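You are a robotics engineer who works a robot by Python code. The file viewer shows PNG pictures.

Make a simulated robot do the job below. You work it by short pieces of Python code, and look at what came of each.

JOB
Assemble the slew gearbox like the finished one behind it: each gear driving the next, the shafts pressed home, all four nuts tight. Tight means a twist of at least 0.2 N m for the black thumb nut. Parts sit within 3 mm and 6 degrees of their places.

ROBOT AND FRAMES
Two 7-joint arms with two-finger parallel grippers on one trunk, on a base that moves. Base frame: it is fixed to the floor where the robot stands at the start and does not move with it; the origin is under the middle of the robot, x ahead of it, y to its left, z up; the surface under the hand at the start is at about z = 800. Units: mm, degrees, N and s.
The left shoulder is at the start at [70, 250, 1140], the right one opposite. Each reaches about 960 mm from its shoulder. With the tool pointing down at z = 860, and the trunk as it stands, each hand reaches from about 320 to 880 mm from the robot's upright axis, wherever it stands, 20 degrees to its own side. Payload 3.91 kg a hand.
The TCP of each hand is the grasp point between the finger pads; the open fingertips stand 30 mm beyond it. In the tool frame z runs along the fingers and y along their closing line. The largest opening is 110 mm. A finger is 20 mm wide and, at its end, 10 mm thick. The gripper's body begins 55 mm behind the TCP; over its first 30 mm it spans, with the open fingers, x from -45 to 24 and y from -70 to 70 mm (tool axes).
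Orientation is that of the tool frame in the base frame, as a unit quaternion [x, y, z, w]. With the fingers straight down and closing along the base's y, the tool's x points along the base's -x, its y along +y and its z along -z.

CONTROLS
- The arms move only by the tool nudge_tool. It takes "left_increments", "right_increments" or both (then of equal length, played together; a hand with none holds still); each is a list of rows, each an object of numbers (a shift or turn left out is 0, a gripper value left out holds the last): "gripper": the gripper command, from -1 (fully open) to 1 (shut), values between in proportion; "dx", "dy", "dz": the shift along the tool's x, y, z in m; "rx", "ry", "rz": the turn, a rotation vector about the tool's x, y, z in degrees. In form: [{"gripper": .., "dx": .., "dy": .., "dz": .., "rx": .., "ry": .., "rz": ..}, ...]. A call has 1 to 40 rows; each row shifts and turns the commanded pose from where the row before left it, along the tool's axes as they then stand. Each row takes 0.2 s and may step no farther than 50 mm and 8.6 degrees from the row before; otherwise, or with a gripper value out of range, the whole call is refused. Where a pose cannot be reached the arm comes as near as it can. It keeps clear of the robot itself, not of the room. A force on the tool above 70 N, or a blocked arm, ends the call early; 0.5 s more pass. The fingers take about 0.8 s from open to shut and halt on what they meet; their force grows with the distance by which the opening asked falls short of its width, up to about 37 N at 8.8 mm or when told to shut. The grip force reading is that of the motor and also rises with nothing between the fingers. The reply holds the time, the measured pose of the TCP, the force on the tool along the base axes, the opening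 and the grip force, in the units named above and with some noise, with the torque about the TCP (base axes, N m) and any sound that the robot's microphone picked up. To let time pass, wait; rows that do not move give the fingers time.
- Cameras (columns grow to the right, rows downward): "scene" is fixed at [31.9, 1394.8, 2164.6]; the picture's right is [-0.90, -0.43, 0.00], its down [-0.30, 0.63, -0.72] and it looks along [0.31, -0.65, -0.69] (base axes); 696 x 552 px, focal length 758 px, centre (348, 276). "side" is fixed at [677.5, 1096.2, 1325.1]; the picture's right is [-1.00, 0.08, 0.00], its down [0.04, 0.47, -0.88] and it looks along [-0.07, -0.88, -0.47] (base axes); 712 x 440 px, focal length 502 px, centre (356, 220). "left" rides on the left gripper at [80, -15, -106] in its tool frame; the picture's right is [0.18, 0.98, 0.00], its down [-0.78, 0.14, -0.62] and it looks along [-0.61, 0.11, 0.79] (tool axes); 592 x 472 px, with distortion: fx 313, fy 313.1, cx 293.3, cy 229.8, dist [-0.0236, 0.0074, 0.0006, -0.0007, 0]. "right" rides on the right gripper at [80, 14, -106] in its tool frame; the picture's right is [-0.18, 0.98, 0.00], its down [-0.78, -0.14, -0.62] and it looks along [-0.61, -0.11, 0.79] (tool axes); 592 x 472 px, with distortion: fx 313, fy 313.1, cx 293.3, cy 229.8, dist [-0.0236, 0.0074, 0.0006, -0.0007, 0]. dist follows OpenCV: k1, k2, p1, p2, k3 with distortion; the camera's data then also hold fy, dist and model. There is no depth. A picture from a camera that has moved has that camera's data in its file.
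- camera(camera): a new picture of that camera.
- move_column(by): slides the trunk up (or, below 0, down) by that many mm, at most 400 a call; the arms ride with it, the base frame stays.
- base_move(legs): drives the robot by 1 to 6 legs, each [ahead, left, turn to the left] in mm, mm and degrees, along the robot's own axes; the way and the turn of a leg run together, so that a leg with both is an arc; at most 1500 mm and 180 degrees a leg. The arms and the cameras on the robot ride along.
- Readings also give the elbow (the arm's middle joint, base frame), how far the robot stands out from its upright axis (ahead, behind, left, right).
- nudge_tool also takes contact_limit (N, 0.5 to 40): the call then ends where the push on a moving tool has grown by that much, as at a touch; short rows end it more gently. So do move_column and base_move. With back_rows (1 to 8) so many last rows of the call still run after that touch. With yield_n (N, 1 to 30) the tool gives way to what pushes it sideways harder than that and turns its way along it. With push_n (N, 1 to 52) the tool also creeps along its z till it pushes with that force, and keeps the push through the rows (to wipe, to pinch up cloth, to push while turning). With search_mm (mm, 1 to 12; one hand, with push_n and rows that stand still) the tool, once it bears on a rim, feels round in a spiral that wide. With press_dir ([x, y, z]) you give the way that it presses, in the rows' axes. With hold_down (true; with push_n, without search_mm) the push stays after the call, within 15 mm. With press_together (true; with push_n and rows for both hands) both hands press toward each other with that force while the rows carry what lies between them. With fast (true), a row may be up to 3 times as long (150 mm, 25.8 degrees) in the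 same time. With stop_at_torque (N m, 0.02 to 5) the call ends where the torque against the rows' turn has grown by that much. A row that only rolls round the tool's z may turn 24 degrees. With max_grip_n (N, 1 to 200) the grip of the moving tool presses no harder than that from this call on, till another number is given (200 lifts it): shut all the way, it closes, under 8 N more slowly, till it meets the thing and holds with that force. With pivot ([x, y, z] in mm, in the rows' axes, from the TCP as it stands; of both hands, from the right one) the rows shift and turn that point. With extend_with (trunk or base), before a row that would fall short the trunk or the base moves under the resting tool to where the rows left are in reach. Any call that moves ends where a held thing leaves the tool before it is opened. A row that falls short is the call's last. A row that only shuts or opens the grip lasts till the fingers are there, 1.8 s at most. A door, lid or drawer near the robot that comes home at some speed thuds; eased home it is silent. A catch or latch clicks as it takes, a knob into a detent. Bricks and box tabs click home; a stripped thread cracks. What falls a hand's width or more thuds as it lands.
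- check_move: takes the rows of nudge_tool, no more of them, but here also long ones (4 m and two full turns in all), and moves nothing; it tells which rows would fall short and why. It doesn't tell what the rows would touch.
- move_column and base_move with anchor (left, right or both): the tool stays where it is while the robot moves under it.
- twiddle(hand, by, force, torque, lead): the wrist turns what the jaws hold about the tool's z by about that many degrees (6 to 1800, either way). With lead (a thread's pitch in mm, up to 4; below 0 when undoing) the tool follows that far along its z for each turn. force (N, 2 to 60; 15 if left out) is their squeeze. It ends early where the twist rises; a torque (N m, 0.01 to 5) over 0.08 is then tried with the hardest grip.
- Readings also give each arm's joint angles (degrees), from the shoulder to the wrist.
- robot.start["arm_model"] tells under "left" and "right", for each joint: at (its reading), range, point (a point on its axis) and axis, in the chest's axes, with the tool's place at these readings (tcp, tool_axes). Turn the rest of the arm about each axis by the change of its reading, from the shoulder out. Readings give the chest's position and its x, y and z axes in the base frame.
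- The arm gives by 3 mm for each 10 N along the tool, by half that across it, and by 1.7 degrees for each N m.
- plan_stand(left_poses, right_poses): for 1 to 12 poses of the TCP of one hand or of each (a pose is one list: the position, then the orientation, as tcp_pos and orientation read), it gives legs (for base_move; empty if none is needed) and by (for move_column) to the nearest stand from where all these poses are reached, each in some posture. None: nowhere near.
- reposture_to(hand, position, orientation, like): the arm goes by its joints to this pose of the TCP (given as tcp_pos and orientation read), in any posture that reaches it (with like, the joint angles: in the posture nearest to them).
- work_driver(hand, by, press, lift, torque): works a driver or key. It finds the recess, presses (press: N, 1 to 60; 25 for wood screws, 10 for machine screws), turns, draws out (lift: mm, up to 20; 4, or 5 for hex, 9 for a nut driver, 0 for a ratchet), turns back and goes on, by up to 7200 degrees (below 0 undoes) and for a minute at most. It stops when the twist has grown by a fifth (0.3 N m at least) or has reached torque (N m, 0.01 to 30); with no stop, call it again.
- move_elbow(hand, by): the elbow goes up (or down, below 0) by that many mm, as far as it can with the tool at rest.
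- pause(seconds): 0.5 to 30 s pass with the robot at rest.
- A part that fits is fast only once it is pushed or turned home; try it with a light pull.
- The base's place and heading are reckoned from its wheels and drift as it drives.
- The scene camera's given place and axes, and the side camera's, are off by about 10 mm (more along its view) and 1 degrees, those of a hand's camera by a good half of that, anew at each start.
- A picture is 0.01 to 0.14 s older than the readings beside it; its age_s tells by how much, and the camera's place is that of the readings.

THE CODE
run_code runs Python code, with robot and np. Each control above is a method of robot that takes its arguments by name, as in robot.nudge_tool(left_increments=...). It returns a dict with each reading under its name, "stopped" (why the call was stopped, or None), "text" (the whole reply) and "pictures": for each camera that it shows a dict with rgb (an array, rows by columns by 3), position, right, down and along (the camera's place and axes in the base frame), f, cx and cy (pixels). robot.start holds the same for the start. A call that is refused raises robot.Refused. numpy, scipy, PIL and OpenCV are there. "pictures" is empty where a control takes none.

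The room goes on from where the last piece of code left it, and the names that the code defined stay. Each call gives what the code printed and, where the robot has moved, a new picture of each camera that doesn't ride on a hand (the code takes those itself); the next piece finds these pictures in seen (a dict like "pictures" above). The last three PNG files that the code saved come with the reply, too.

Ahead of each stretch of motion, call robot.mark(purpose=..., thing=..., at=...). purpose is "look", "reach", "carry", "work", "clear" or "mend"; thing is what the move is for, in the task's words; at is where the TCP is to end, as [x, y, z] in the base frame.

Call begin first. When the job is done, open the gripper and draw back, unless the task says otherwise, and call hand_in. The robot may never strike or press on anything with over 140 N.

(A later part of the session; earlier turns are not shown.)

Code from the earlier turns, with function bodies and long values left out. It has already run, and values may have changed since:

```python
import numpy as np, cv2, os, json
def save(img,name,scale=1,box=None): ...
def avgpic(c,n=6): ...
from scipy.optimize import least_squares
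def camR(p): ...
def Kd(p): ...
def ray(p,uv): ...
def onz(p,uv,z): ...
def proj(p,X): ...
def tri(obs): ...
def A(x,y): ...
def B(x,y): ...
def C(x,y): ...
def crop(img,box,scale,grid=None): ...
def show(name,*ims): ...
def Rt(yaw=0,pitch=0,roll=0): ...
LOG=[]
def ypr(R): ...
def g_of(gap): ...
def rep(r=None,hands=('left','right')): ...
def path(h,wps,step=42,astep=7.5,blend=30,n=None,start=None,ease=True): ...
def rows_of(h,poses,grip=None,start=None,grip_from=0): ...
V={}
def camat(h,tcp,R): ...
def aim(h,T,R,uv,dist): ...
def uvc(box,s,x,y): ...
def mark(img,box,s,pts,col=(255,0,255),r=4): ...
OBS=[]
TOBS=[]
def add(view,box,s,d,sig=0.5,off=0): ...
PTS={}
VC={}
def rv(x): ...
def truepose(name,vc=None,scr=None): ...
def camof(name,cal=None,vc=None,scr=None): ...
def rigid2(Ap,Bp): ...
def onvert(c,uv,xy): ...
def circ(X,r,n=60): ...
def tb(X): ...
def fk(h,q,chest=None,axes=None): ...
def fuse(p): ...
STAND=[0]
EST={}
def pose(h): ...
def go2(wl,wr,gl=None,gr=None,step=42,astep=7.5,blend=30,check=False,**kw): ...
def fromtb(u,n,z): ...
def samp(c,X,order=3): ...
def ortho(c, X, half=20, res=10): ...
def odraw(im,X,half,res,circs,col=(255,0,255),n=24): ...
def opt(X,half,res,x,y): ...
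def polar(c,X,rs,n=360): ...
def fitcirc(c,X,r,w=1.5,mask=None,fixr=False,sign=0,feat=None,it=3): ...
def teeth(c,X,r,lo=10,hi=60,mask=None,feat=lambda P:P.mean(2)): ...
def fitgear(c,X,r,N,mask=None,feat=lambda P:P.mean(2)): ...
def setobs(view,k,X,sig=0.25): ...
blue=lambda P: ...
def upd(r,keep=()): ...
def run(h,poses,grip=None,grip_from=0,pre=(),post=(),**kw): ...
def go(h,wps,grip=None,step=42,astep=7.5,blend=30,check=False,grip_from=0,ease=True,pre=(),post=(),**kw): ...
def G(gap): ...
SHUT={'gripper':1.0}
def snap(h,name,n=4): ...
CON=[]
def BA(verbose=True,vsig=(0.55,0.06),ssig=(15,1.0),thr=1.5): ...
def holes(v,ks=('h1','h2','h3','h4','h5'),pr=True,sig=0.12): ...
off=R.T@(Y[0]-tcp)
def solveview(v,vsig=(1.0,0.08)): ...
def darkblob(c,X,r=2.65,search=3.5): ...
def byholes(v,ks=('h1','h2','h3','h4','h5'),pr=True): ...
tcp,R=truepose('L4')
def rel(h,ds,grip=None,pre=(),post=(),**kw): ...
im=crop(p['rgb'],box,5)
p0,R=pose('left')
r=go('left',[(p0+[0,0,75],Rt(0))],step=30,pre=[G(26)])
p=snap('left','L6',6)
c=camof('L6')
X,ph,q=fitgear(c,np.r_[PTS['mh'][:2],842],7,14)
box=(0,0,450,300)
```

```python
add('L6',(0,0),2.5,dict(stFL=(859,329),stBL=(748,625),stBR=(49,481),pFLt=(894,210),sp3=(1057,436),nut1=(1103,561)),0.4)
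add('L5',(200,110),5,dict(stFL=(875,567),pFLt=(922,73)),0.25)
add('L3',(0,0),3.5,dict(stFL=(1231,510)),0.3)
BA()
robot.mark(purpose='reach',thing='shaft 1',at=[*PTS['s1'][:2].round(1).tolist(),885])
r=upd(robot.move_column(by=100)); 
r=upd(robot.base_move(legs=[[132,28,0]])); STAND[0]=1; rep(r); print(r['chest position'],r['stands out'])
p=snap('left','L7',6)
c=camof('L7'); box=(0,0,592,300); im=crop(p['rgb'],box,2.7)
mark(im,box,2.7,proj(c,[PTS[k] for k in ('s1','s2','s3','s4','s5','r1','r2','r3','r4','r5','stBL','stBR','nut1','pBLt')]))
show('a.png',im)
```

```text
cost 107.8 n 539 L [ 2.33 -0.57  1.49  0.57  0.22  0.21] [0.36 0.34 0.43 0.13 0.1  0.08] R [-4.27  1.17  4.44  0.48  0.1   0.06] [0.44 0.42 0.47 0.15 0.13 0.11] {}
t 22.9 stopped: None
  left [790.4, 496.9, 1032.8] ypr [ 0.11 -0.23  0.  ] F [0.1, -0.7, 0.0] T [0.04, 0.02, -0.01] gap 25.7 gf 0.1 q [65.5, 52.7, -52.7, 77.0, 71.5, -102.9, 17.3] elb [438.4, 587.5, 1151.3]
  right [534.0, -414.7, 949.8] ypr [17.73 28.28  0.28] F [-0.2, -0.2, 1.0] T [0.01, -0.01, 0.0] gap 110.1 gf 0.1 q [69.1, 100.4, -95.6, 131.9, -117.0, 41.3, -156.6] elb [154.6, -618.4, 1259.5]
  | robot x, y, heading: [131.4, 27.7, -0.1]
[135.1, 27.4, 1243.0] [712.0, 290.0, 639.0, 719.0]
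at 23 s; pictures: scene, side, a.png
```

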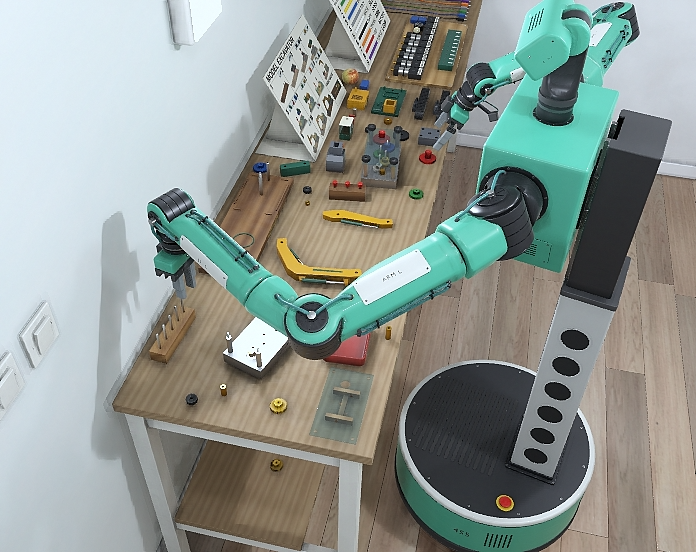

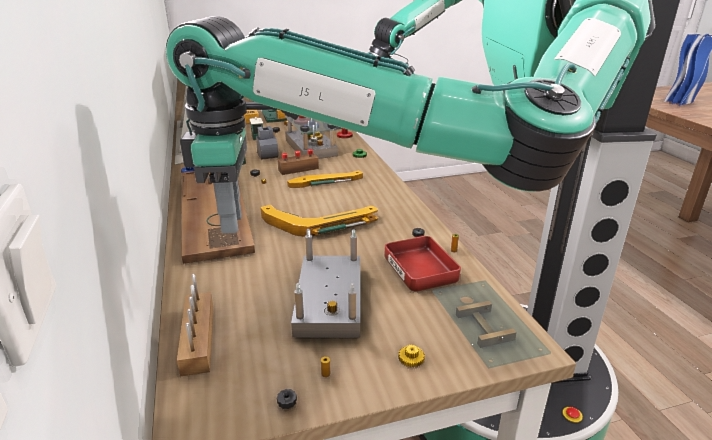

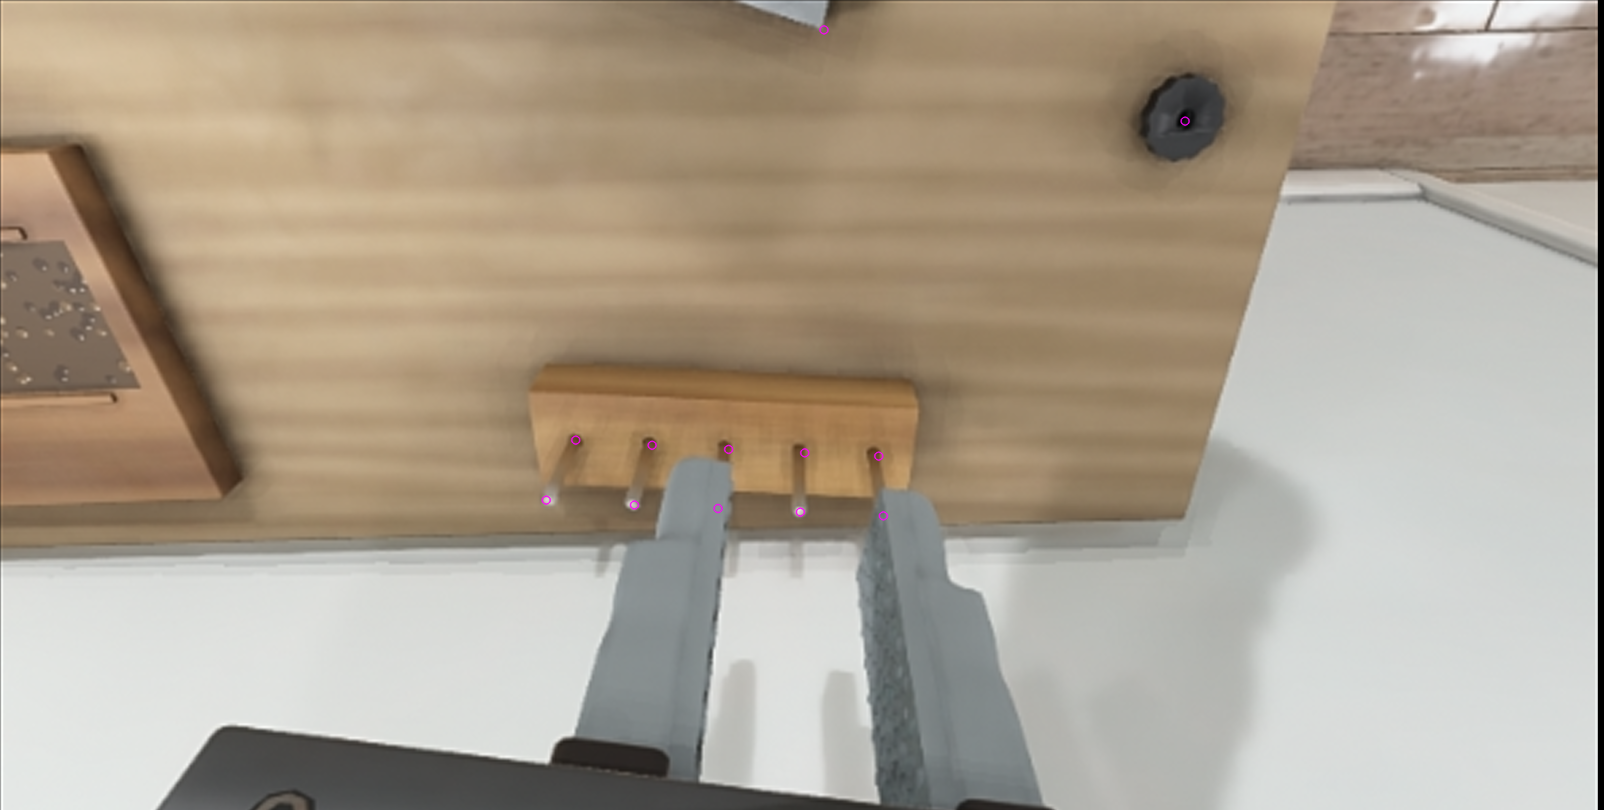

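```python
OBS[:]=[o for o in OBS if not (o[0]=='sc' and o[1]=='r1')]
add('L7',box,2.7,dict(s5=(547,500),s4=(632,505),s2=(800,511),r5=(575,440),r4=(650,444),r2=(800,451),r1=(874,454),nut1=(1184,119),pBLt=(823,30)),0.4)
for i in range(1,6): CON.append(((f's{i}',f'r{i}'),lambda a,b:(a[:2]-b[:2])/0.5))
for i in range(2,6): CON.append(((f's{i}','s1'),lambda a,b:(a[2]-b[2])/0.2)); CON.append(((f'r{i}','r1'),lambda a,b:(a[2]-b[2])/0.1))
BA(); print([PTS[f's{i}'] for i in range(1,6)],PTS['r1'])
tcp,R=truepose('L7'); csd=camof('sd')
for uv in ((183,140),(165,55),(186,100)):
    o,v=ray(csd,uv); X=o+v*(tcp[1]+15-o[1])/v[1]; print(X-tcp)
c=camof('L7'); print('table back edge',tb(onz(c,uvc(box,2.7,1185,518),799.5)),tb(onz(c,uvc(box,2.7,10,547),799.5)),'s1',tb(PTS['s1']))
EST['left']=(tcp,R)
tg=PTS['s1']+[0,0,50]
r=go('left',[(tg,Rt(8))],g_of(16),step=35); rep(r,['left'])
p=snap('left','L8',6)
c=camof('L8'); box=(20,60,380,240); im=crop(p['rgb'],box,4.4)
mark(im,box,4.4,proj(c,[PTS[k] for k in ('s1','s2','s3','s4','s5','r1','r2','r3','r4','r5')]))
show('a.png',im)
```

```text
cost 108.8 n 582 L [ 2.33 -0.55  1.49  0.57  0.22  0.21] [0.35 0.34 0.42 0.12 0.1  0.08] R [-4.28  1.18  4.43  0.48  0.1   0.06] [0.43 0.42 0.47 0.15 0.13 0.11] {1: array([-1.09,  1.82, -0.14])}
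[array([859.78, 542.29, 874.59]), array([863.75, 512.47, 874.57]), array([867.77, 482.51, 874.59]), array([871.88, 452.63, 874.61]), array([875.43, 422.58, 874.6 ])] [859.73 542.24 827.35]
[42.02 15.   90.96]
[ 46.08  15.   187.73]
[ 31.31  15.   138.21]
table back edge [  0.38 578.67] [563.89 580.51] s1 [149.12 528.27]
t 24.5 stopped: None
  left [860.9, 541.8, 926.7] ypr [ 7.91 -0.24 -0.1 ] F [-0.2, -0.7, 0.0] T [-0.02, 0.04, 0.01] gap 16.2 gf 0.1 q [65.2, 41.0, -54.7, 47.8, 64.3, -90.6, 8.6] elb [487.7, 527.3, 1123.6]
  | left joints allow a turn about the tool's z of: [180.0, -170.0]
  | robot x, y, heading: [131.2, 27.7, -0.1]
L8 reading - reckoned [ 0.52 -0.1   1.67] [-0.08  0.17 -0.23]
at 24 s; pictures: scene, side, a.png
```

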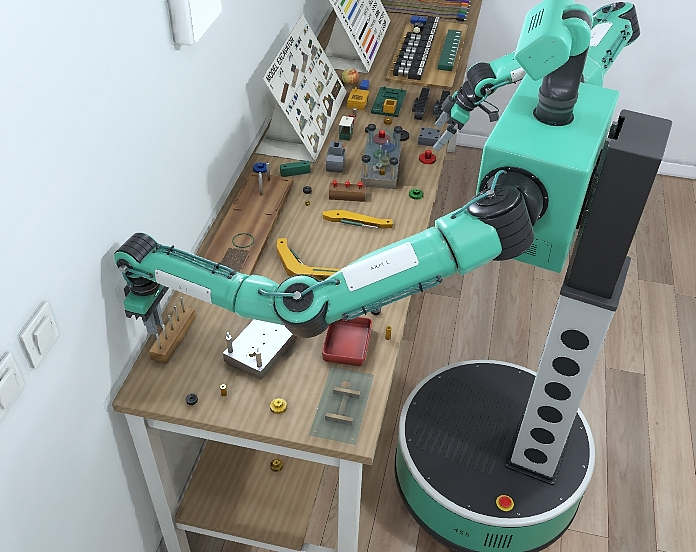

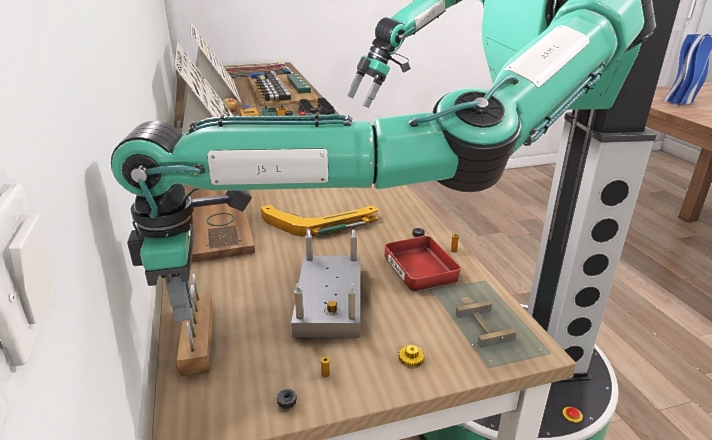

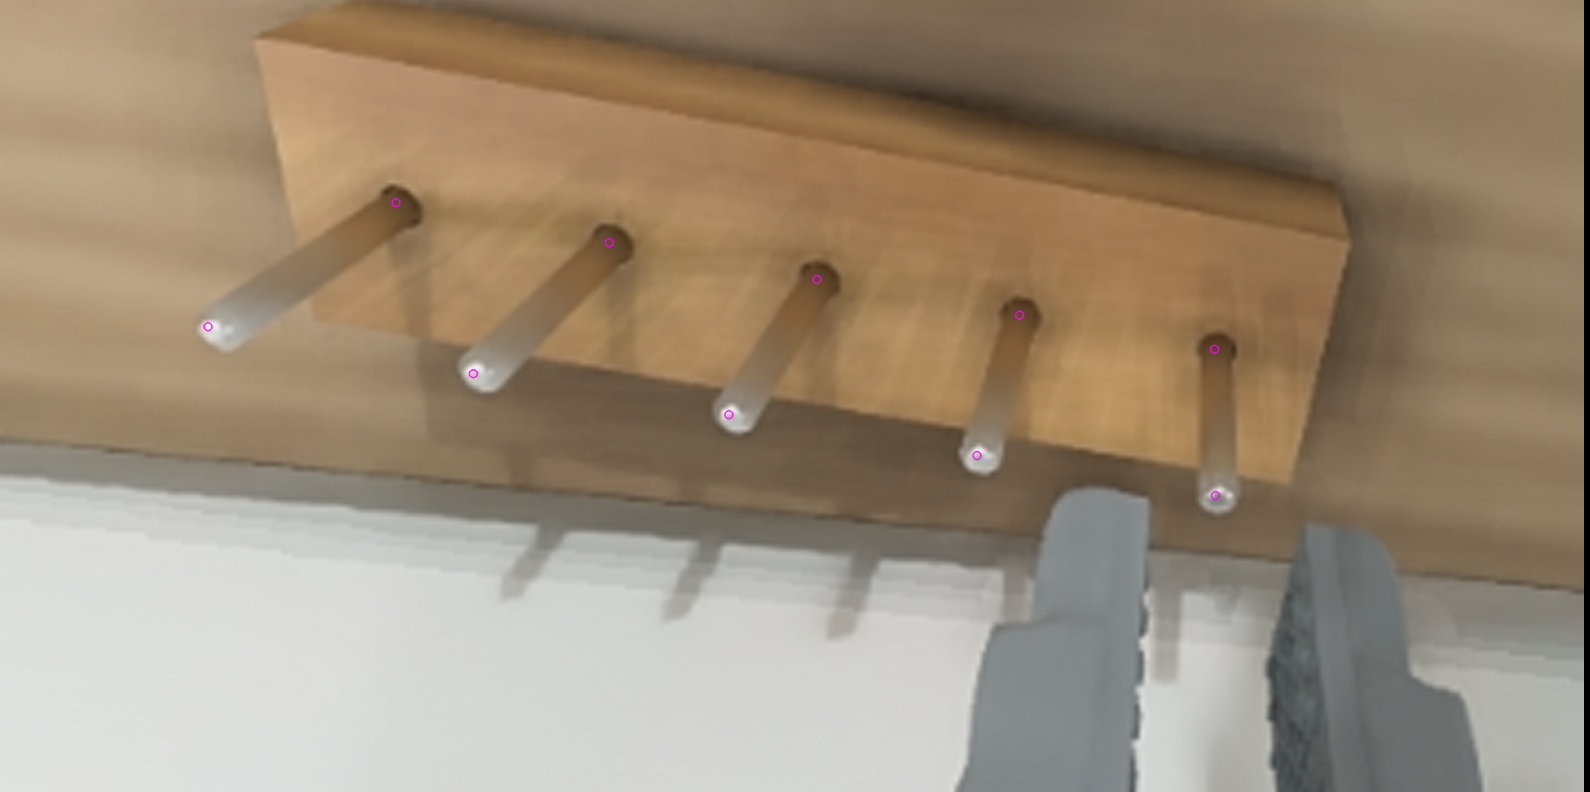

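```python
add('L8',box,4.4,dict(s1=(1218,497),s2=(980,458),s3=(734,417),s4=(480,376),s5=(215,333),r1=(1217,351),r2=(1020,316),r3=(819,281),r4=(613,245),r5=(401,207)),0.25)
for i in range(1,5): CON.append(((f'r{i}',f'r{i+1}'),lambda a,b:(np.linalg.norm(a-b)-30)/0.1))
BA(); print([PTS[f's{i}'] for i in range(1,6)],[PTS[f'r{i}'] for i in range(1,6)],VC['L8'])
tcp,R=truepose('L8'); EST['left']=(tcp,R); print(tcp,ypr(R))
RY=Rt(7.5)
tg=np.r_[(PTS['s1'][:2]+PTS['r1'][:2])/2,PTS['s1'][2]+30-24]
r=go('left',[(tg+[0,0,28],RY),(tg,RY)],g_of(13),step=20,blend=8,post=[SHUT]); rep(r,['left'])
p=snap('left','L9',6)
c=camof('L9'); box=(0,60,380,280); im=crop(p['rgb'],box,4)
mark(im,box,4,proj(c,[PTS[k] for k in ('s1','s2','s3','s4','s5','r1','r2','r3','r4','r5')]))
show('a.png',im)
```

```text
cost 112.0 n 612 L [ 2.43 -0.62  1.53  0.61  0.2   0.2 ] [0.33 0.31 0.41 0.11 0.1  0.08] R [-4.27  1.17  4.44  0.48  0.1   0.06] [0.43 0.42 0.47 0.14 0.13 0.11] {1: array([-1.64,  2.05, -0.17])}
[array([859.51, 542.24, 874.76]), array([863.55, 512.48, 874.75]), array([867.47, 482.73, 874.76]), array([871.53, 452.97, 874.77]), array([875.46, 422.93, 874.78])] [array([859.51, 542.16, 827.73]), array([863.52, 512.38, 827.73]), array([867.51, 482.61, 827.73]), array([871.46, 452.86, 827.73]), array([875.2 , 423.09, 827.72])] [-0.14 -0.27  0.09  0.01 -0.   -0.02]
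[859.92 541.7  926.35] [ 7.72 -0.18 -0.05]
t 26.2 stopped: None
  left [859.4, 543.2, 879.7] ypr [7.91 0.12 0.11] F [-0.2, 0.0, 0.7] T [-0.03, 0.01, 0.0] gap 3.8 gf 36.6 q [62.3, 39.2, -54.5, 44.2, 63.2, -85.9, 7.0] elb [489.2, 521.8, 1106.9]
  | left joints allow a turn about the tool's z of: [180.0, -170.0]
  | robot x, y, heading: [131.2, 27.7, -0.1]
L9 reading - reckoned [-0.66  0.76 -1.89] [ 0.11 -0.14  0.25]
at 26 s; pictures: scene, side, a.png
```

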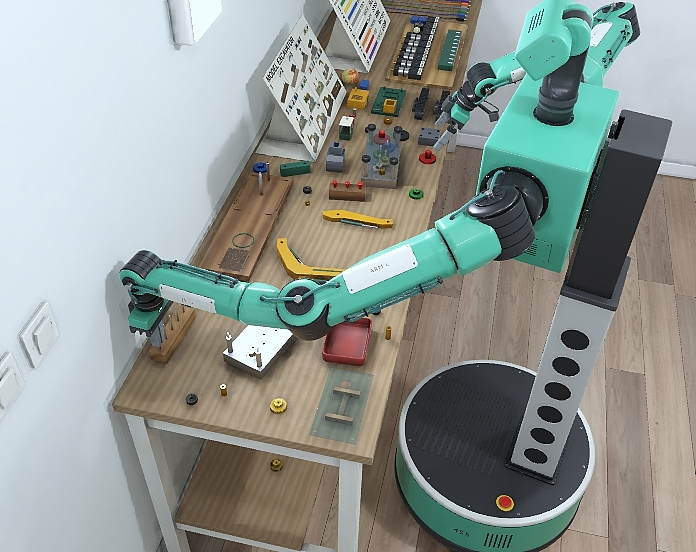

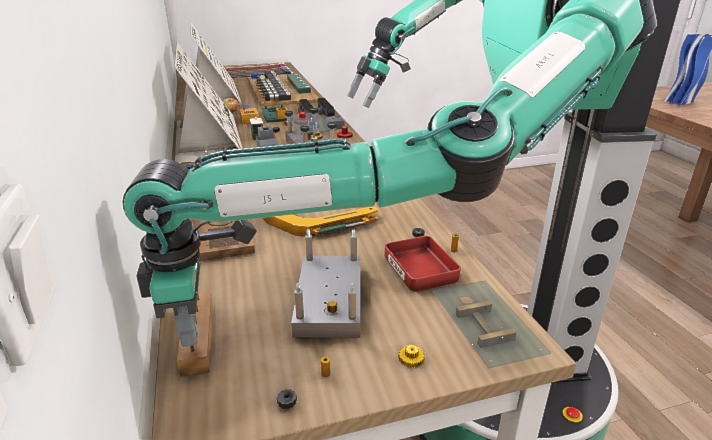

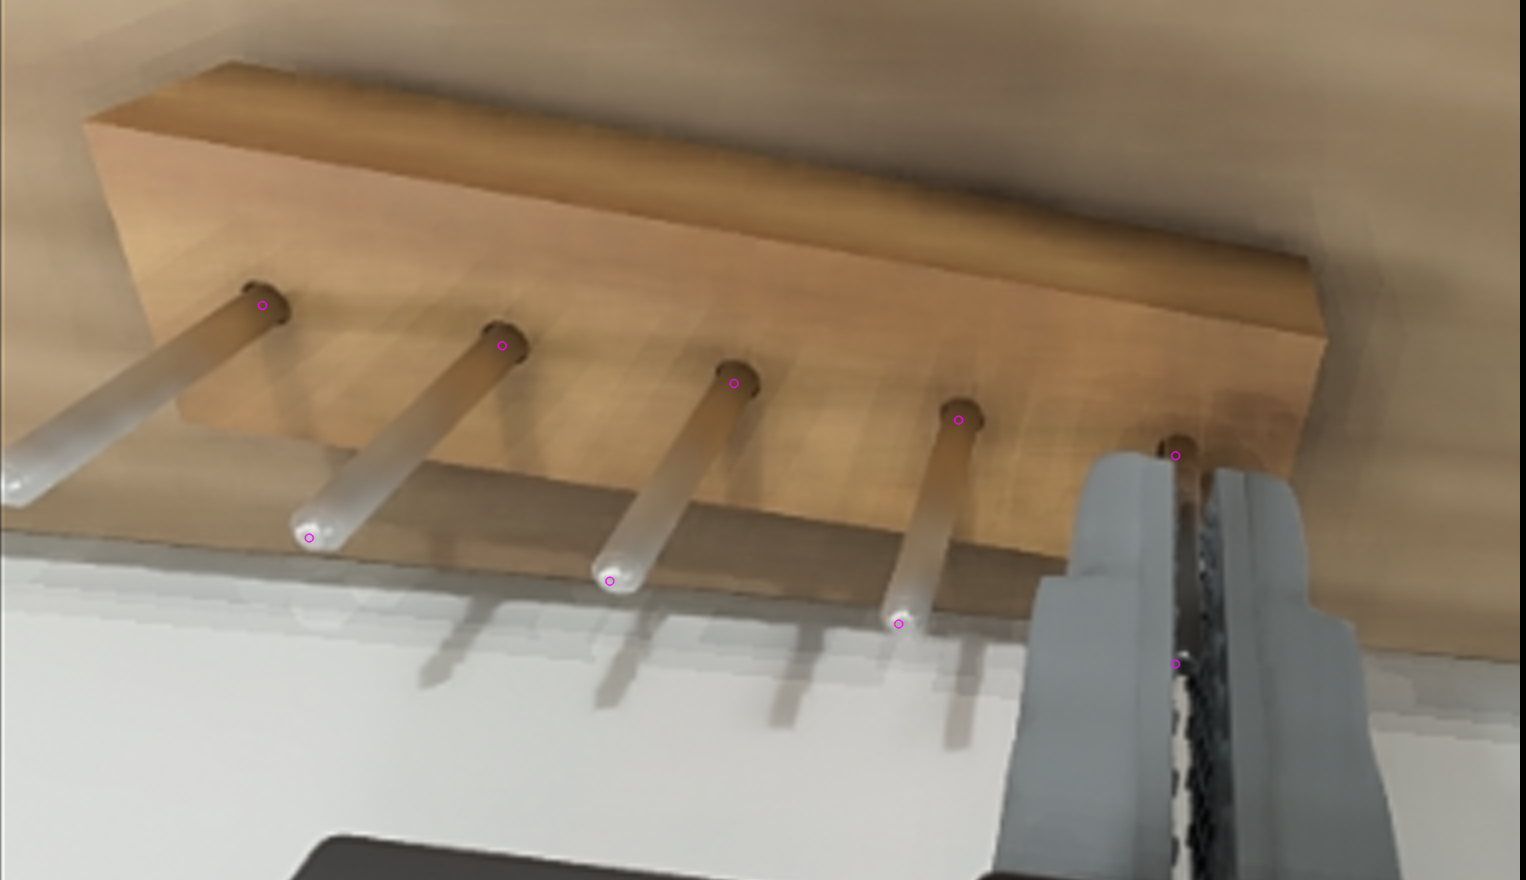

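```python
add('L9',box,4,dict(s2=(903,623),s3=(616,579),s4=(316,536),r1=(1179,455),r2=(962,418),r3=(738,381),r4=(506,343),r5=(266,303)),0.25)
TOBS.append(('L9','L9',np.array([10,-3.8/2,30]),np.array(uvc(box,4,1172,461)),0.5)); TOBS.append(('L9','L9',np.array([10,3.8/2,30]),np.array(uvc(box,4,1217,468)),0.5))
BA(); tcp,R=truepose('L9'); EST['left']=(tcp,R); print(tcp,ypr(R),'top',R.T@(PTS['s1']-tcp),'rack hole',R.T@(PTS['r1']-tcp))
SH={1:dict(top=R.T@(PTS['s1']-tcp),axis=R.T@[0,0,-1.])}
tg=np.r_[PTS['h1'][:2],921]
robot.mark(purpose='carry',thing='shaft 1',at=[*tg[:2].round(1).tolist(),889])
r=go('left',[(tcp+[0,0,95],None),(tg+[0,0,54],RY),(tg,RY)],step=35,blend=45); rep(r,['left'])
p=snap('left','L10',6); byholes('L10')
c=camof('L10'); box=(60,30,380,230); im=crop(p['rgb'],box,5)
show('a.png',im)
```

```text
cost 128.6 n 638 L [ 2.4  -0.59  1.53  0.61  0.2   0.2 ] [0.32 0.29 0.4  0.1  0.09 0.08] R [-4.28  1.17  4.43  0.48  0.1   0.06] [0.43 0.42 0.47 0.14 0.13 0.11] {1: array([-1.42,  1.76, -0.16])}
[859.07 542.49 879.02] [7.79 0.17 0.09] top [-0.44 -0.23  4.31] rack hole [-0.34 -0.38 51.34]
t 29.1 stopped: None
  left [672.9, 447.2, 921.9] ypr [7.91 0.12 0.11] F [0.4, 0.6, -0.2] T [0.02, -0.04, 0.02] gap 3.8 gf 36.8 q [45.1, 63.2, -51.8, 101.9, 70.9, -90.4, 39.9] elb [346.7, 627.4, 1115.8]
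  | left joints allow a turn about the tool's z of: [210.0, -140.0]
  | robot x, y, heading: [131.2, 27.7, -0.1]
L10 reading - reckoned [ 0.74 -0.28  0.73] [ 0.12 -0.08  0.26]
L10 ['h1', 'h2', 'h3', 'h4', 'h5'] corr [-0.24 -0.09  0.18 -0.04  0.01  0.11] max px 0.12 tcp [671.55 448.51 921.91] [7.87 0.09 0.07]
at 29 s; pictures: scene, side, a.png
```

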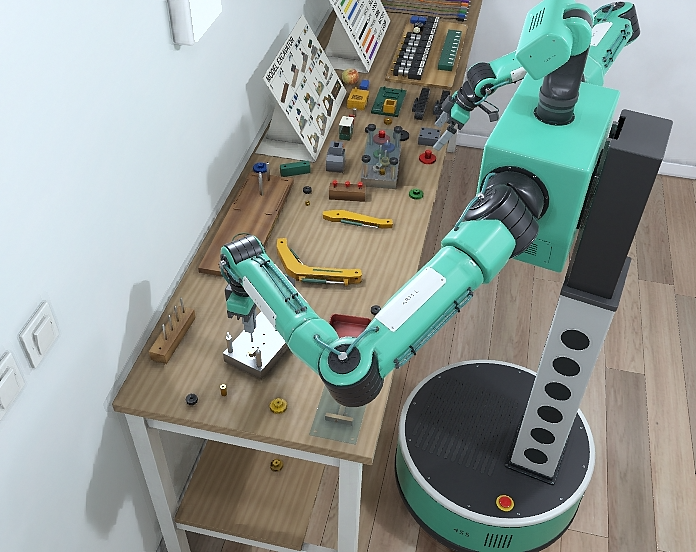

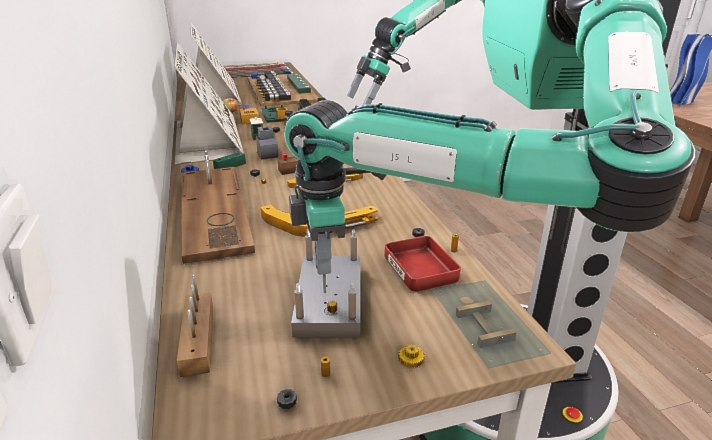

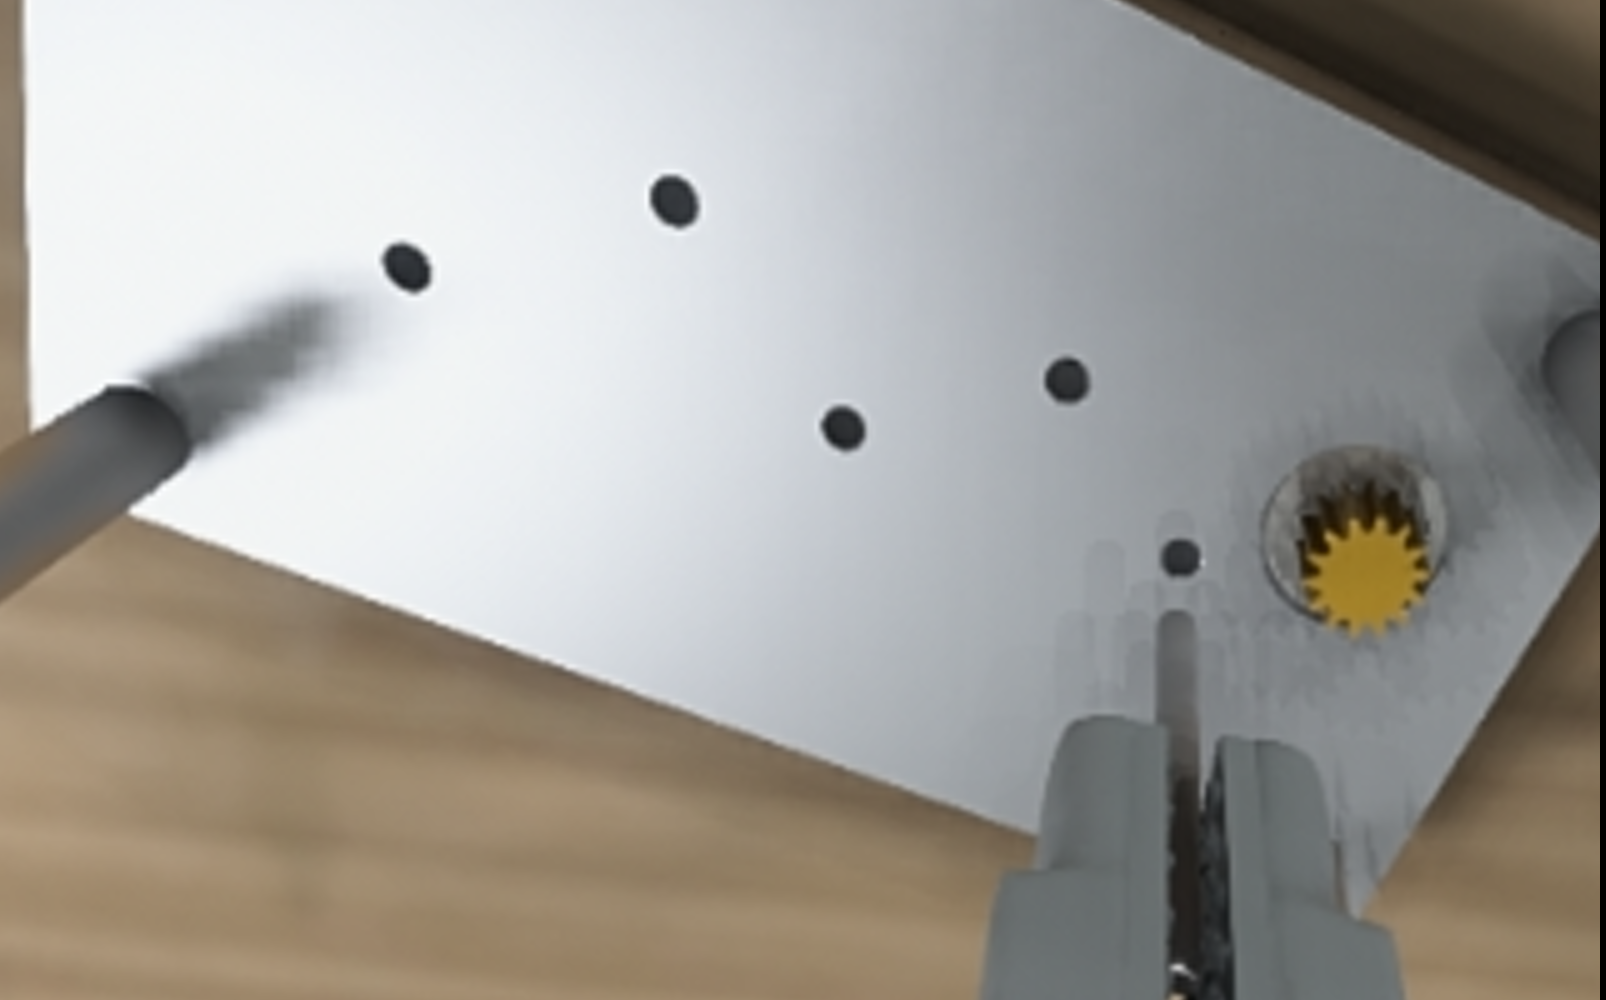

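```python
BA(); tcp,R=truepose('L10'); c=camof('L10'); EST['left']=(tcp,R)
def tipfit(v,zt,x0=0,y0=0):
    tcp,R=truepose(v); c=camof(v); az=np.degrees(np.arctan2(*(c['position']-tcp)[[1,0]]))
    Y=fitcirc(c,tcp+R@[x0,y0,zt],2.5,w=1.2,sign=1,mask=lambda a:np.abs((a-az+180)%360-180)<100,fixr=True,it=4); return R.T@(Y[0]-tcp),Y[2]
for zt in (67,69,71,73): print(tipfit('L10',zt))
sdn=avgpic('side',8); V['sd2']=sdn; cs=camof('sd2'); box=(305,255,345,305); im=crop(sdn['rgb'],box,14)
mark(im,box,14,proj(cs,[tcp+R@[-.3,-.3,z] for z in (40,50,60,70)]+[PTS['h1'],PTS['h2']]),r=3)
box2=(280,140,312,190); im2=crop(V['L10']['rgb'],box2,14); mark(im2,box2,14,proj(c,circ(tcp+R@[-.3,-.3,70],2.5,16)),r=2)
show('a.png',im,im2)
```

```text
cost 129.8 n 654 L [ 2.38 -0.61  1.5   0.6   0.19  0.19] [0.32 0.28 0.4  0.1  0.09 0.08] R [-4.29  1.16  4.45  0.48  0.1   0.07] [0.42 0.42 0.47 0.14 0.13 0.11] {1: array([-0.64,  0.51, -0.05])}
(array([ 3.01, -0.71, 66.99]), 0.05936190974391575)
(array([ 2.11, -0.55, 69.  ]), 0.052652754902841215)
(array([ 1.22, -0.39, 71.  ]), 0.03966222752308547)
(array([ 0.33, -0.23, 73.  ]), 0.03329827133720644)
at 29 s; pictures: a.png
```

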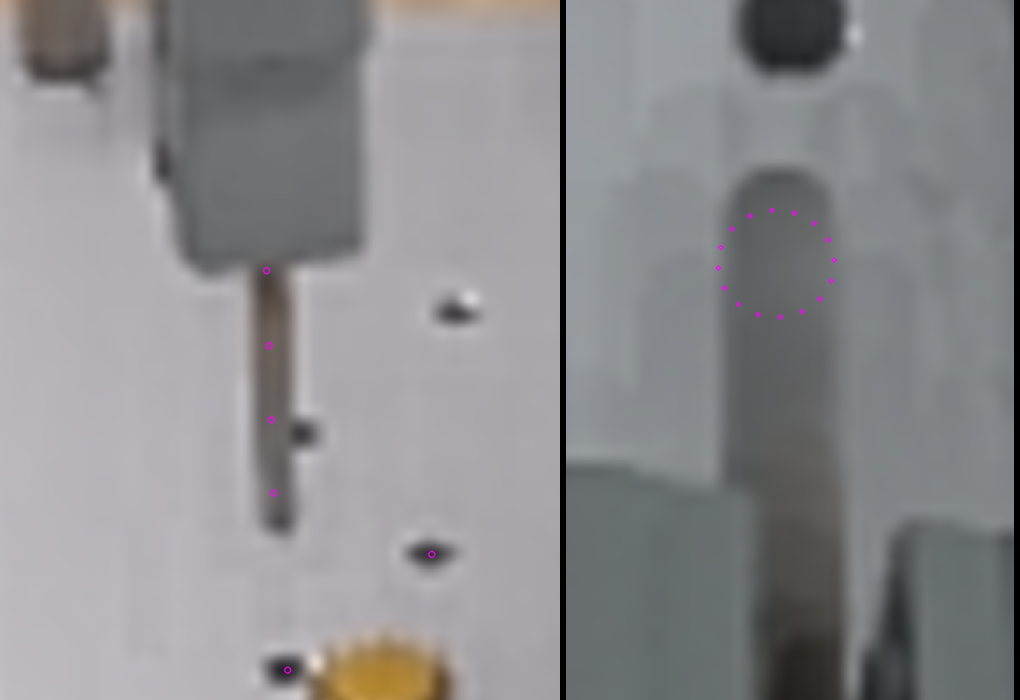

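```python
tip=np.array([0.2,-0.2,74.3])
tg=PTS['h1']-RY@tip
r=go('left',[(tg+[0,0,10],RY),(tg+[0,0,2.5],RY)],step=15,blend=3); rep(r,['left'])
p=snap('left','L11',6); byholes('L11',('h2','h3','h4','h5'))
tcp,R=truepose('L11'); print('tip-hole',tcp+R@tip-PTS['h1'])
```

```text
t 30.0 stopped: None
  left [670.9, 449.4, 903.1] ypr [7.34 0.13 0.22] F [0.6, -0.1, 0.1] T [0.0, -0.03, -0.01] gap 3.8 gf 36.8 q [43.6, 62.8, -52.4, 101.0, 69.8, -88.5, 39.0] elb [344.4, 627.7, 1112.7]
  | left joints allow a turn about the tool's z of: [210.0, -150.0]
  | robot x, y, heading: [131.2, 27.7, -0.1]
L11 reading - reckoned [-1.33  0.37 -0.64] [ 0.15 -0.11 -0.17]
L11 ['h2', 'h3', 'h4', 'h5'] corr [ 0.61  0.42  0.18 -0.01 -0.    0.06] max px 0.04 tcp [670.5  449.89 903.88] [7.38 0.13 0.12]
tip-hole [-0.57  0.95  2.03]
at 30 s; pictures: scene, side
```

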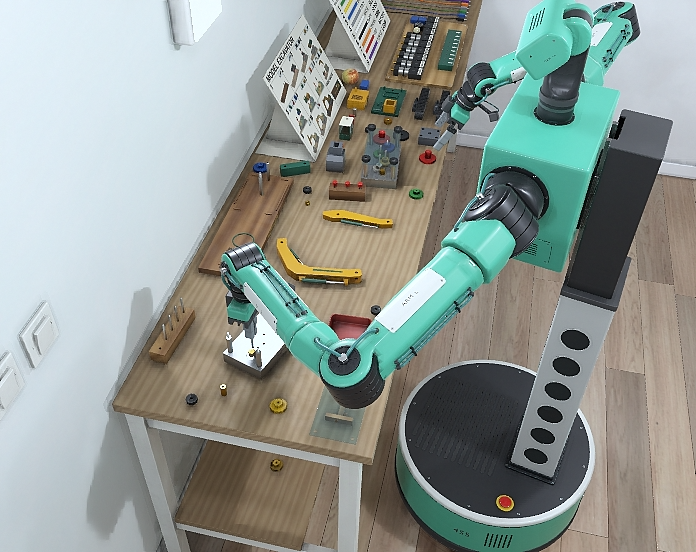

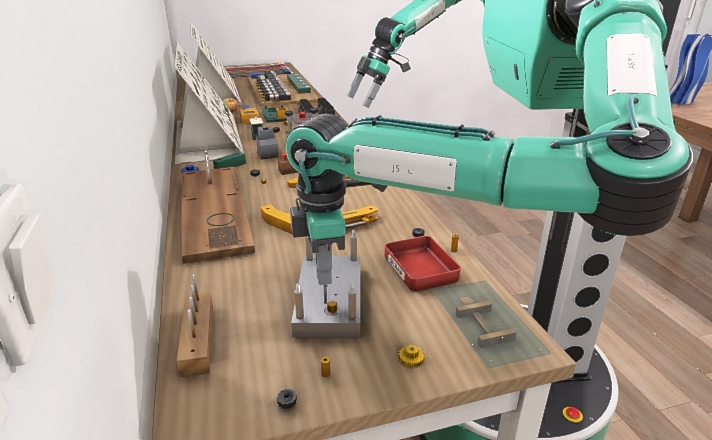

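```python
e=tcp+R@tip-PTS['h1']
r=rel('left',[(-e[0],-e[1],-0.5)]); rep(r,['left'])
p=snap('left','L12',6); byholes('L12',('h2','h3','h4','h5'))
tcp,R=truepose('L12'); print('tip-hole',tcp+R@tip-PTS['h1'])
```

```text
t 30.7 stopped: None
  left [671.5, 447.7, 901.9] ypr [7.34 0.01 0.23] F [-0.8, -0.5, -0.6] T [0.0, -0.05, 0.02] gap 3.8 gf 37.2 q [43.6, 62.6, -52.5, 101.0, 69.7, -88.5, 39.1] elb [343.6, 623.5, 1111.9]
  | left joints allow a turn about the tool's z of: [210.0, -150.0]
  | robot x, y, heading: [131.2, 27.7, -0.1]
L12 reading - reckoned [ 0.07 -1.   -1.12] [-0.05  0.04 -0.02]
L12 ['h2', 'h3', 'h4', 'h5'] corr [-0.02  0.25  0.39 -0.01  0.    0.02] max px 0.06 tcp [671.13 448.19 902.66] [7.38 0.08 0.07]
tip-hole [-0.01 -0.82  0.81]
at 31 s; pictures: scene, side
```

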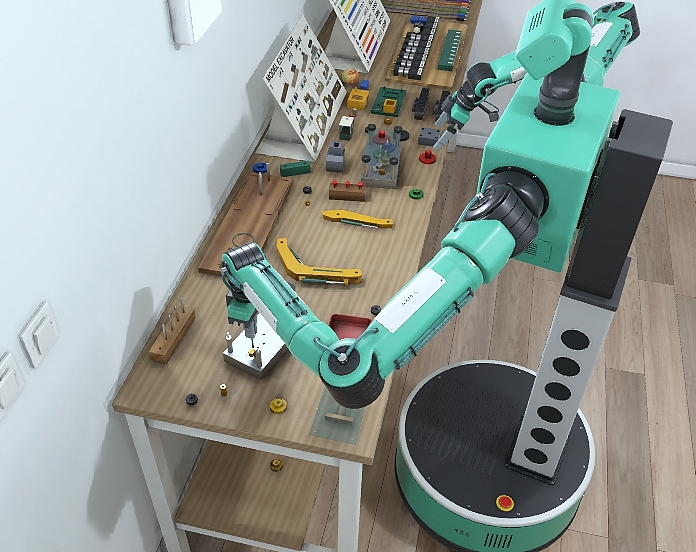

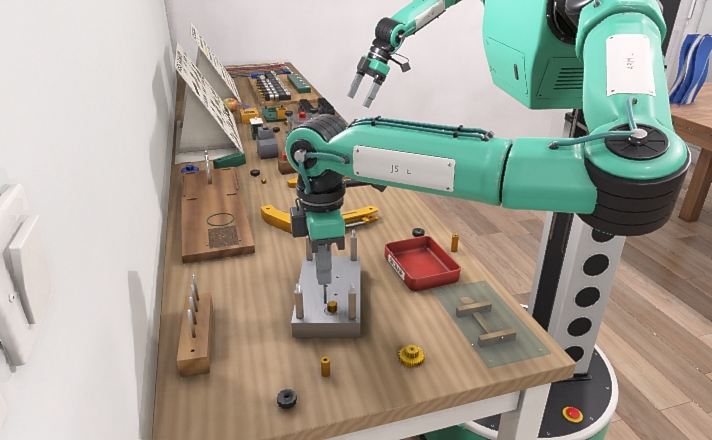

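```python
r=upd(robot.pause(seconds=0.5)); rep(r,['left'])
p=snap('left','L13',6); byholes('L13',('h2','h3','h4','h5'))
tcp,R=truepose('L13'); print('tip-hole',tcp+R@tip-PTS['h1'])
print([l['chest position'] for l in LOG[-5:]],[l['chest axes'][2] for l in LOG[-5:]])
```

```text
t 31.2 stopped: None
  left [671.4, 447.9, 902.1] ypr [7.34 0.13 0.22] F [-0.4, -0.7, -0.6] T [0.02, -0.01, -0.05] gap 3.8 gf 36.9 q [43.6, 62.6, -52.5, 101.0, 69.7, -88.5, 39.1] elb [343.3, 628.6, 1109.4]
  | left_mean force: [-0.11, 0.52, -0.22]
  | right_mean force: [0.24, 0.04, 0.22]
  | robot x, y, heading: [131.2, 27.7, -0.1]
L13 ['h2', 'h3', 'h4', 'h5'] corr [-0.07  0.24  0.32 -0.01  0.    0.01] max px 0.05 tcp [671.03 448.39 902.78] [7.38 0.13 0.06]
tip-hole [-0.03 -0.62  0.93]
[[133.6, 27.1, 1242.8], [132.0, 27.1, 1244.9], [132.0, 27.1, 1244.9], [132.2, 27.0, 1244.9], [132.1, 27.0, 1244.9]] [[0.003, -0.0003, 1.0], [0.0022, -0.0002, 1.0], [0.0023, -0.0002, 1.0], [0.0024, -0.0002, 1.0], [0.0023, -0.0002, 1.0]]
at 31 s; pictures: scene, side
```

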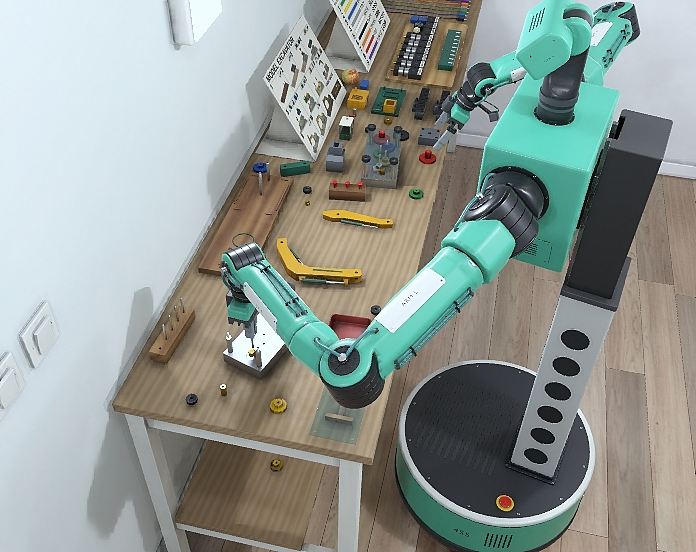

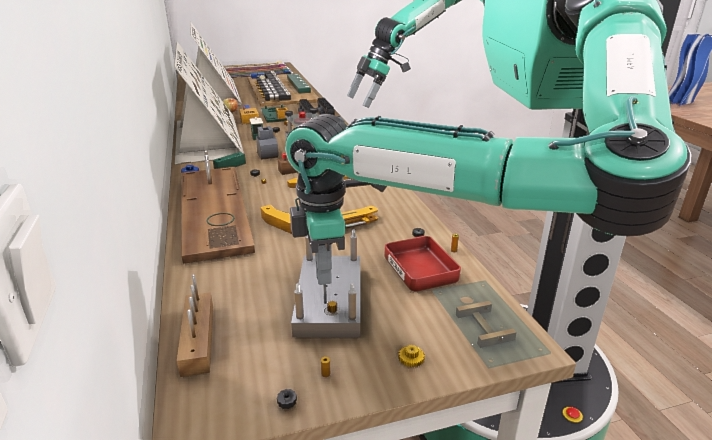

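```python
robot.mark(purpose='work',thing='shaft 1',at=[*PTS['h1'][:2].round(1).tolist(),887])
r=rel('left',[(0,0.3,-1)]+[(0,0,-2)]*9,contact_limit=14); rep(r,['left'])
p=snap('left','L14',6); byholes('L14',('h2','h3','h4','h5'))
tcp,R=truepose('L14'); print('tip-hole',tcp+R@tip-PTS['h1'])
box=(200,110,390,260); show('a.png',crop(p['rgb'],box,4))
```

```text
t 33.5 stopped: None
  left [671.5, 447.5, 888.4] ypr [ 7.45  0.11 -0.01] F [-0.2, 2.0, 6.8] T [0.11, 0.1, 0.0] gap 3.8 gf 37.2 q [42.4, 62.1, -52.9, 99.8, 68.8, -86.8, 38.6] elb [346.0, 624.1, 1104.9]
  | left joints allow a turn about the tool's z of: [210.0, -150.0]
  | robot x, y, heading: [131.2, 27.7, -0.1]
  | heard: snap
L14 reading - reckoned [-0.47  0.13  3.81] [-0.12 -0.08  0.03]
L14 ['h2', 'h3', 'h4', 'h5'] corr [ 0.23  0.22 -0.31  0.    0.   -0.02] max px 0.04 tcp [670.79 449.04 887.27] [ 7.4   0.2  -0.06]
tip-hole [ -0.16  -0.11 -14.57]
at 34 s; pictures: scene, side, a.png
```

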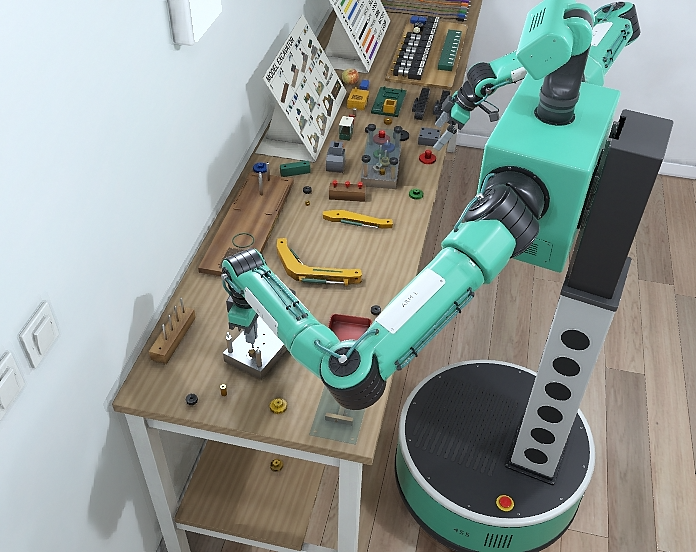

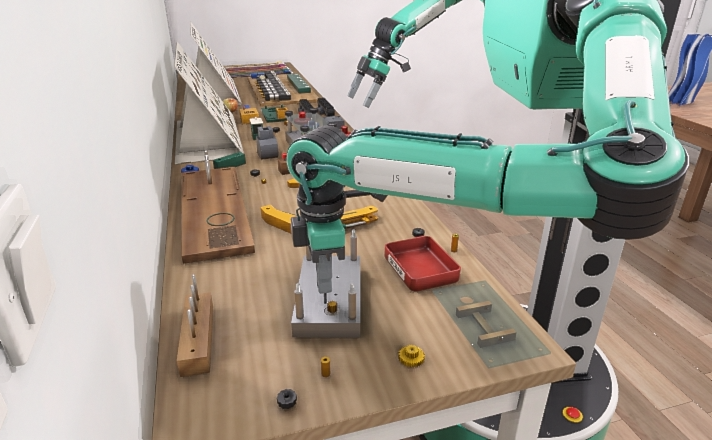

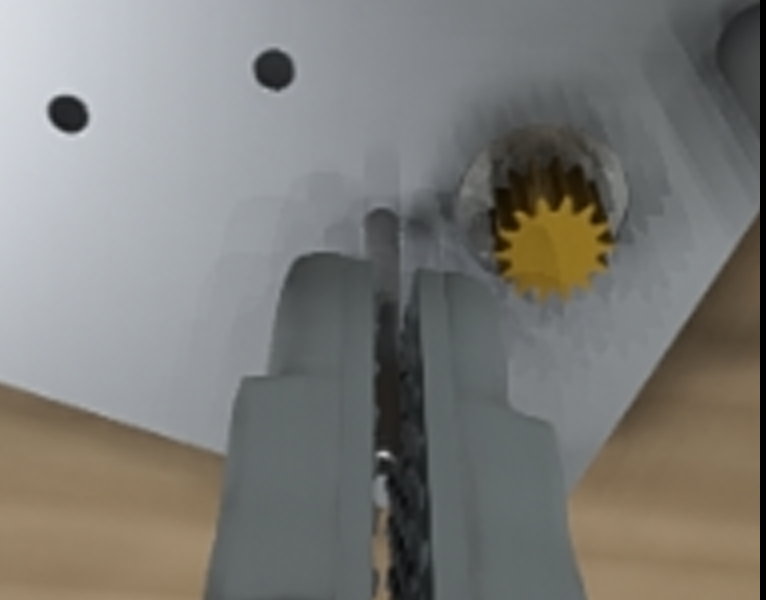

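```python
def fetch_shaft(i,yaw):
    p0,R=pose('left')
    g=np.r_[PTS[f'r{i}'][:2],PTS['s1'][2]+5]
    robot.mark(purpose='clear',thing=f'shaft {i-1}',at=[*p0[:2].round(1).tolist(),940])
    r=go('left',[(np.r_[p0[:2],925],None)],step=30,ease=False,pre=[G(13)])
    robot.mark(purpose='reach',thing=f'shaft {i}',at=g.round(1).tolist())
    r=go('left',[(np.r_[p0[:2],945],None),(np.r_[g[:2],945],RY),(g,RY)],g_of(14),step=35,blend=30,post=[{'dx':0},SHUT]); rep(r,['left'])
    if r['stopped']: return
    snap('left',f'G{i}',4); tcp,R=truepose(f'G{i}')
    SH[i]=dict(top=R.T@(PTS[f's{i}']-tcp)); print('top in tool',SH[i]['top'])
    Rh=Rt(yaw); tg=np.r_[PTS[f'h{i}'][:2],PTS['h1'][2]+14+70+SH[i]['top'][2]]
    robot.mark(purpose='carry',thing=f'shaft {i}',at=tg.round(1).tolist())
    r=go('left',[(np.r_[tcp[:2],972],None),(np.r_[tg[:2],972],Rh),(tg,Rh)],step=35,blend=40,post=[{'dx':0}]); rep(r,['left'])
    v=f'H{i}'; p=snap('left',v,6); byholes(v,[f'h{j}' for j in range(i,6)])
    t,e=tipfit(v,SH[i]['top'][2]+69); print('tip',t,e); SH[i]['tip']=t+[0,0,1]
    tcp,R=truepose(v); print('tip-hole',tcp+R@SH[i]['tip']-PTS[f'h{i}'])
    c=camof(v); box=(160,60,420,260); im=crop(p['rgb'],box,3.5); mark(im,box,3.5,proj(c,circ(tcp+R@t,2.5,8)),r=1); mark(im,box,3.5,proj(c,circ(PTS[f'h{i}'],2.7,8)),(0,255,0),r=1)
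    show('a.png',im,crop(V[f'G{i}']['rgb'],(160,130,420,260),3))
fetch_shaft(2,7.5)
```

```text
t 38.6 stopped: None
  left [863.9, 512.8, 875.5] ypr [ 7.34 -0.33  0.25] F [-0.3, -0.1, 0.1] T [0.02, -0.02, 0.0] gap 3.7 gf 36.9 q [61.9, 37.7, -55.3, 46.2, 62.9, -86.3, 9.9] elb [493.0, 509.7, 1099.9]
  | left_mean force: [0.16, 0.05, -0.45]
  | right_mean force: [-0.05, -0.15, -0.04]
  | left joints allow a turn about the tool's z of: [180.0, -170.0]
  | robot x, y, heading: [131.2, 27.7, -0.1]
G2 reading - reckoned [-0.04  0.42 -3.75] [ 0.19  0.3  -0.17]
top in tool [-0.13 -0.35  1.21]
t 41.9 stopped: None
  left [655.4, 428.0, 913.1] ypr [ 7.34 -0.24 -0.1 ] F [0.0, 0.2, -0.7] T [0.04, -0.05, 0.01] gap 3.7 gf 36.7 q [43.1, 63.2, -51.9, 105.6, 70.2, -90.0, 42.8] elb [343.5, 627.4, 1110.2]
  | left joints allow a turn about the tool's z of: [210.0, -130.0]
  | robot x, y, heading: [131.2, 27.7, -0.1]
H2 reading - reckoned [ 0.82 -0.36  0.52] [-0.2   0.18 -0.21]
H2 ['h2', 'h3', 'h4', 'h5'] corr [ 0.12  0.12  0.17 -0.02  0.    0.05] max px 0.07 tcp [654.63 428.06 913.45] [ 7.34 -0.21 -0.2 ]
tip [-0.51 -0.17 70.21] 0.0590434810528845
tip-hole [ 1.24 -0.63 14.67]
at 42 s; pictures: scene, side, a.png
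```

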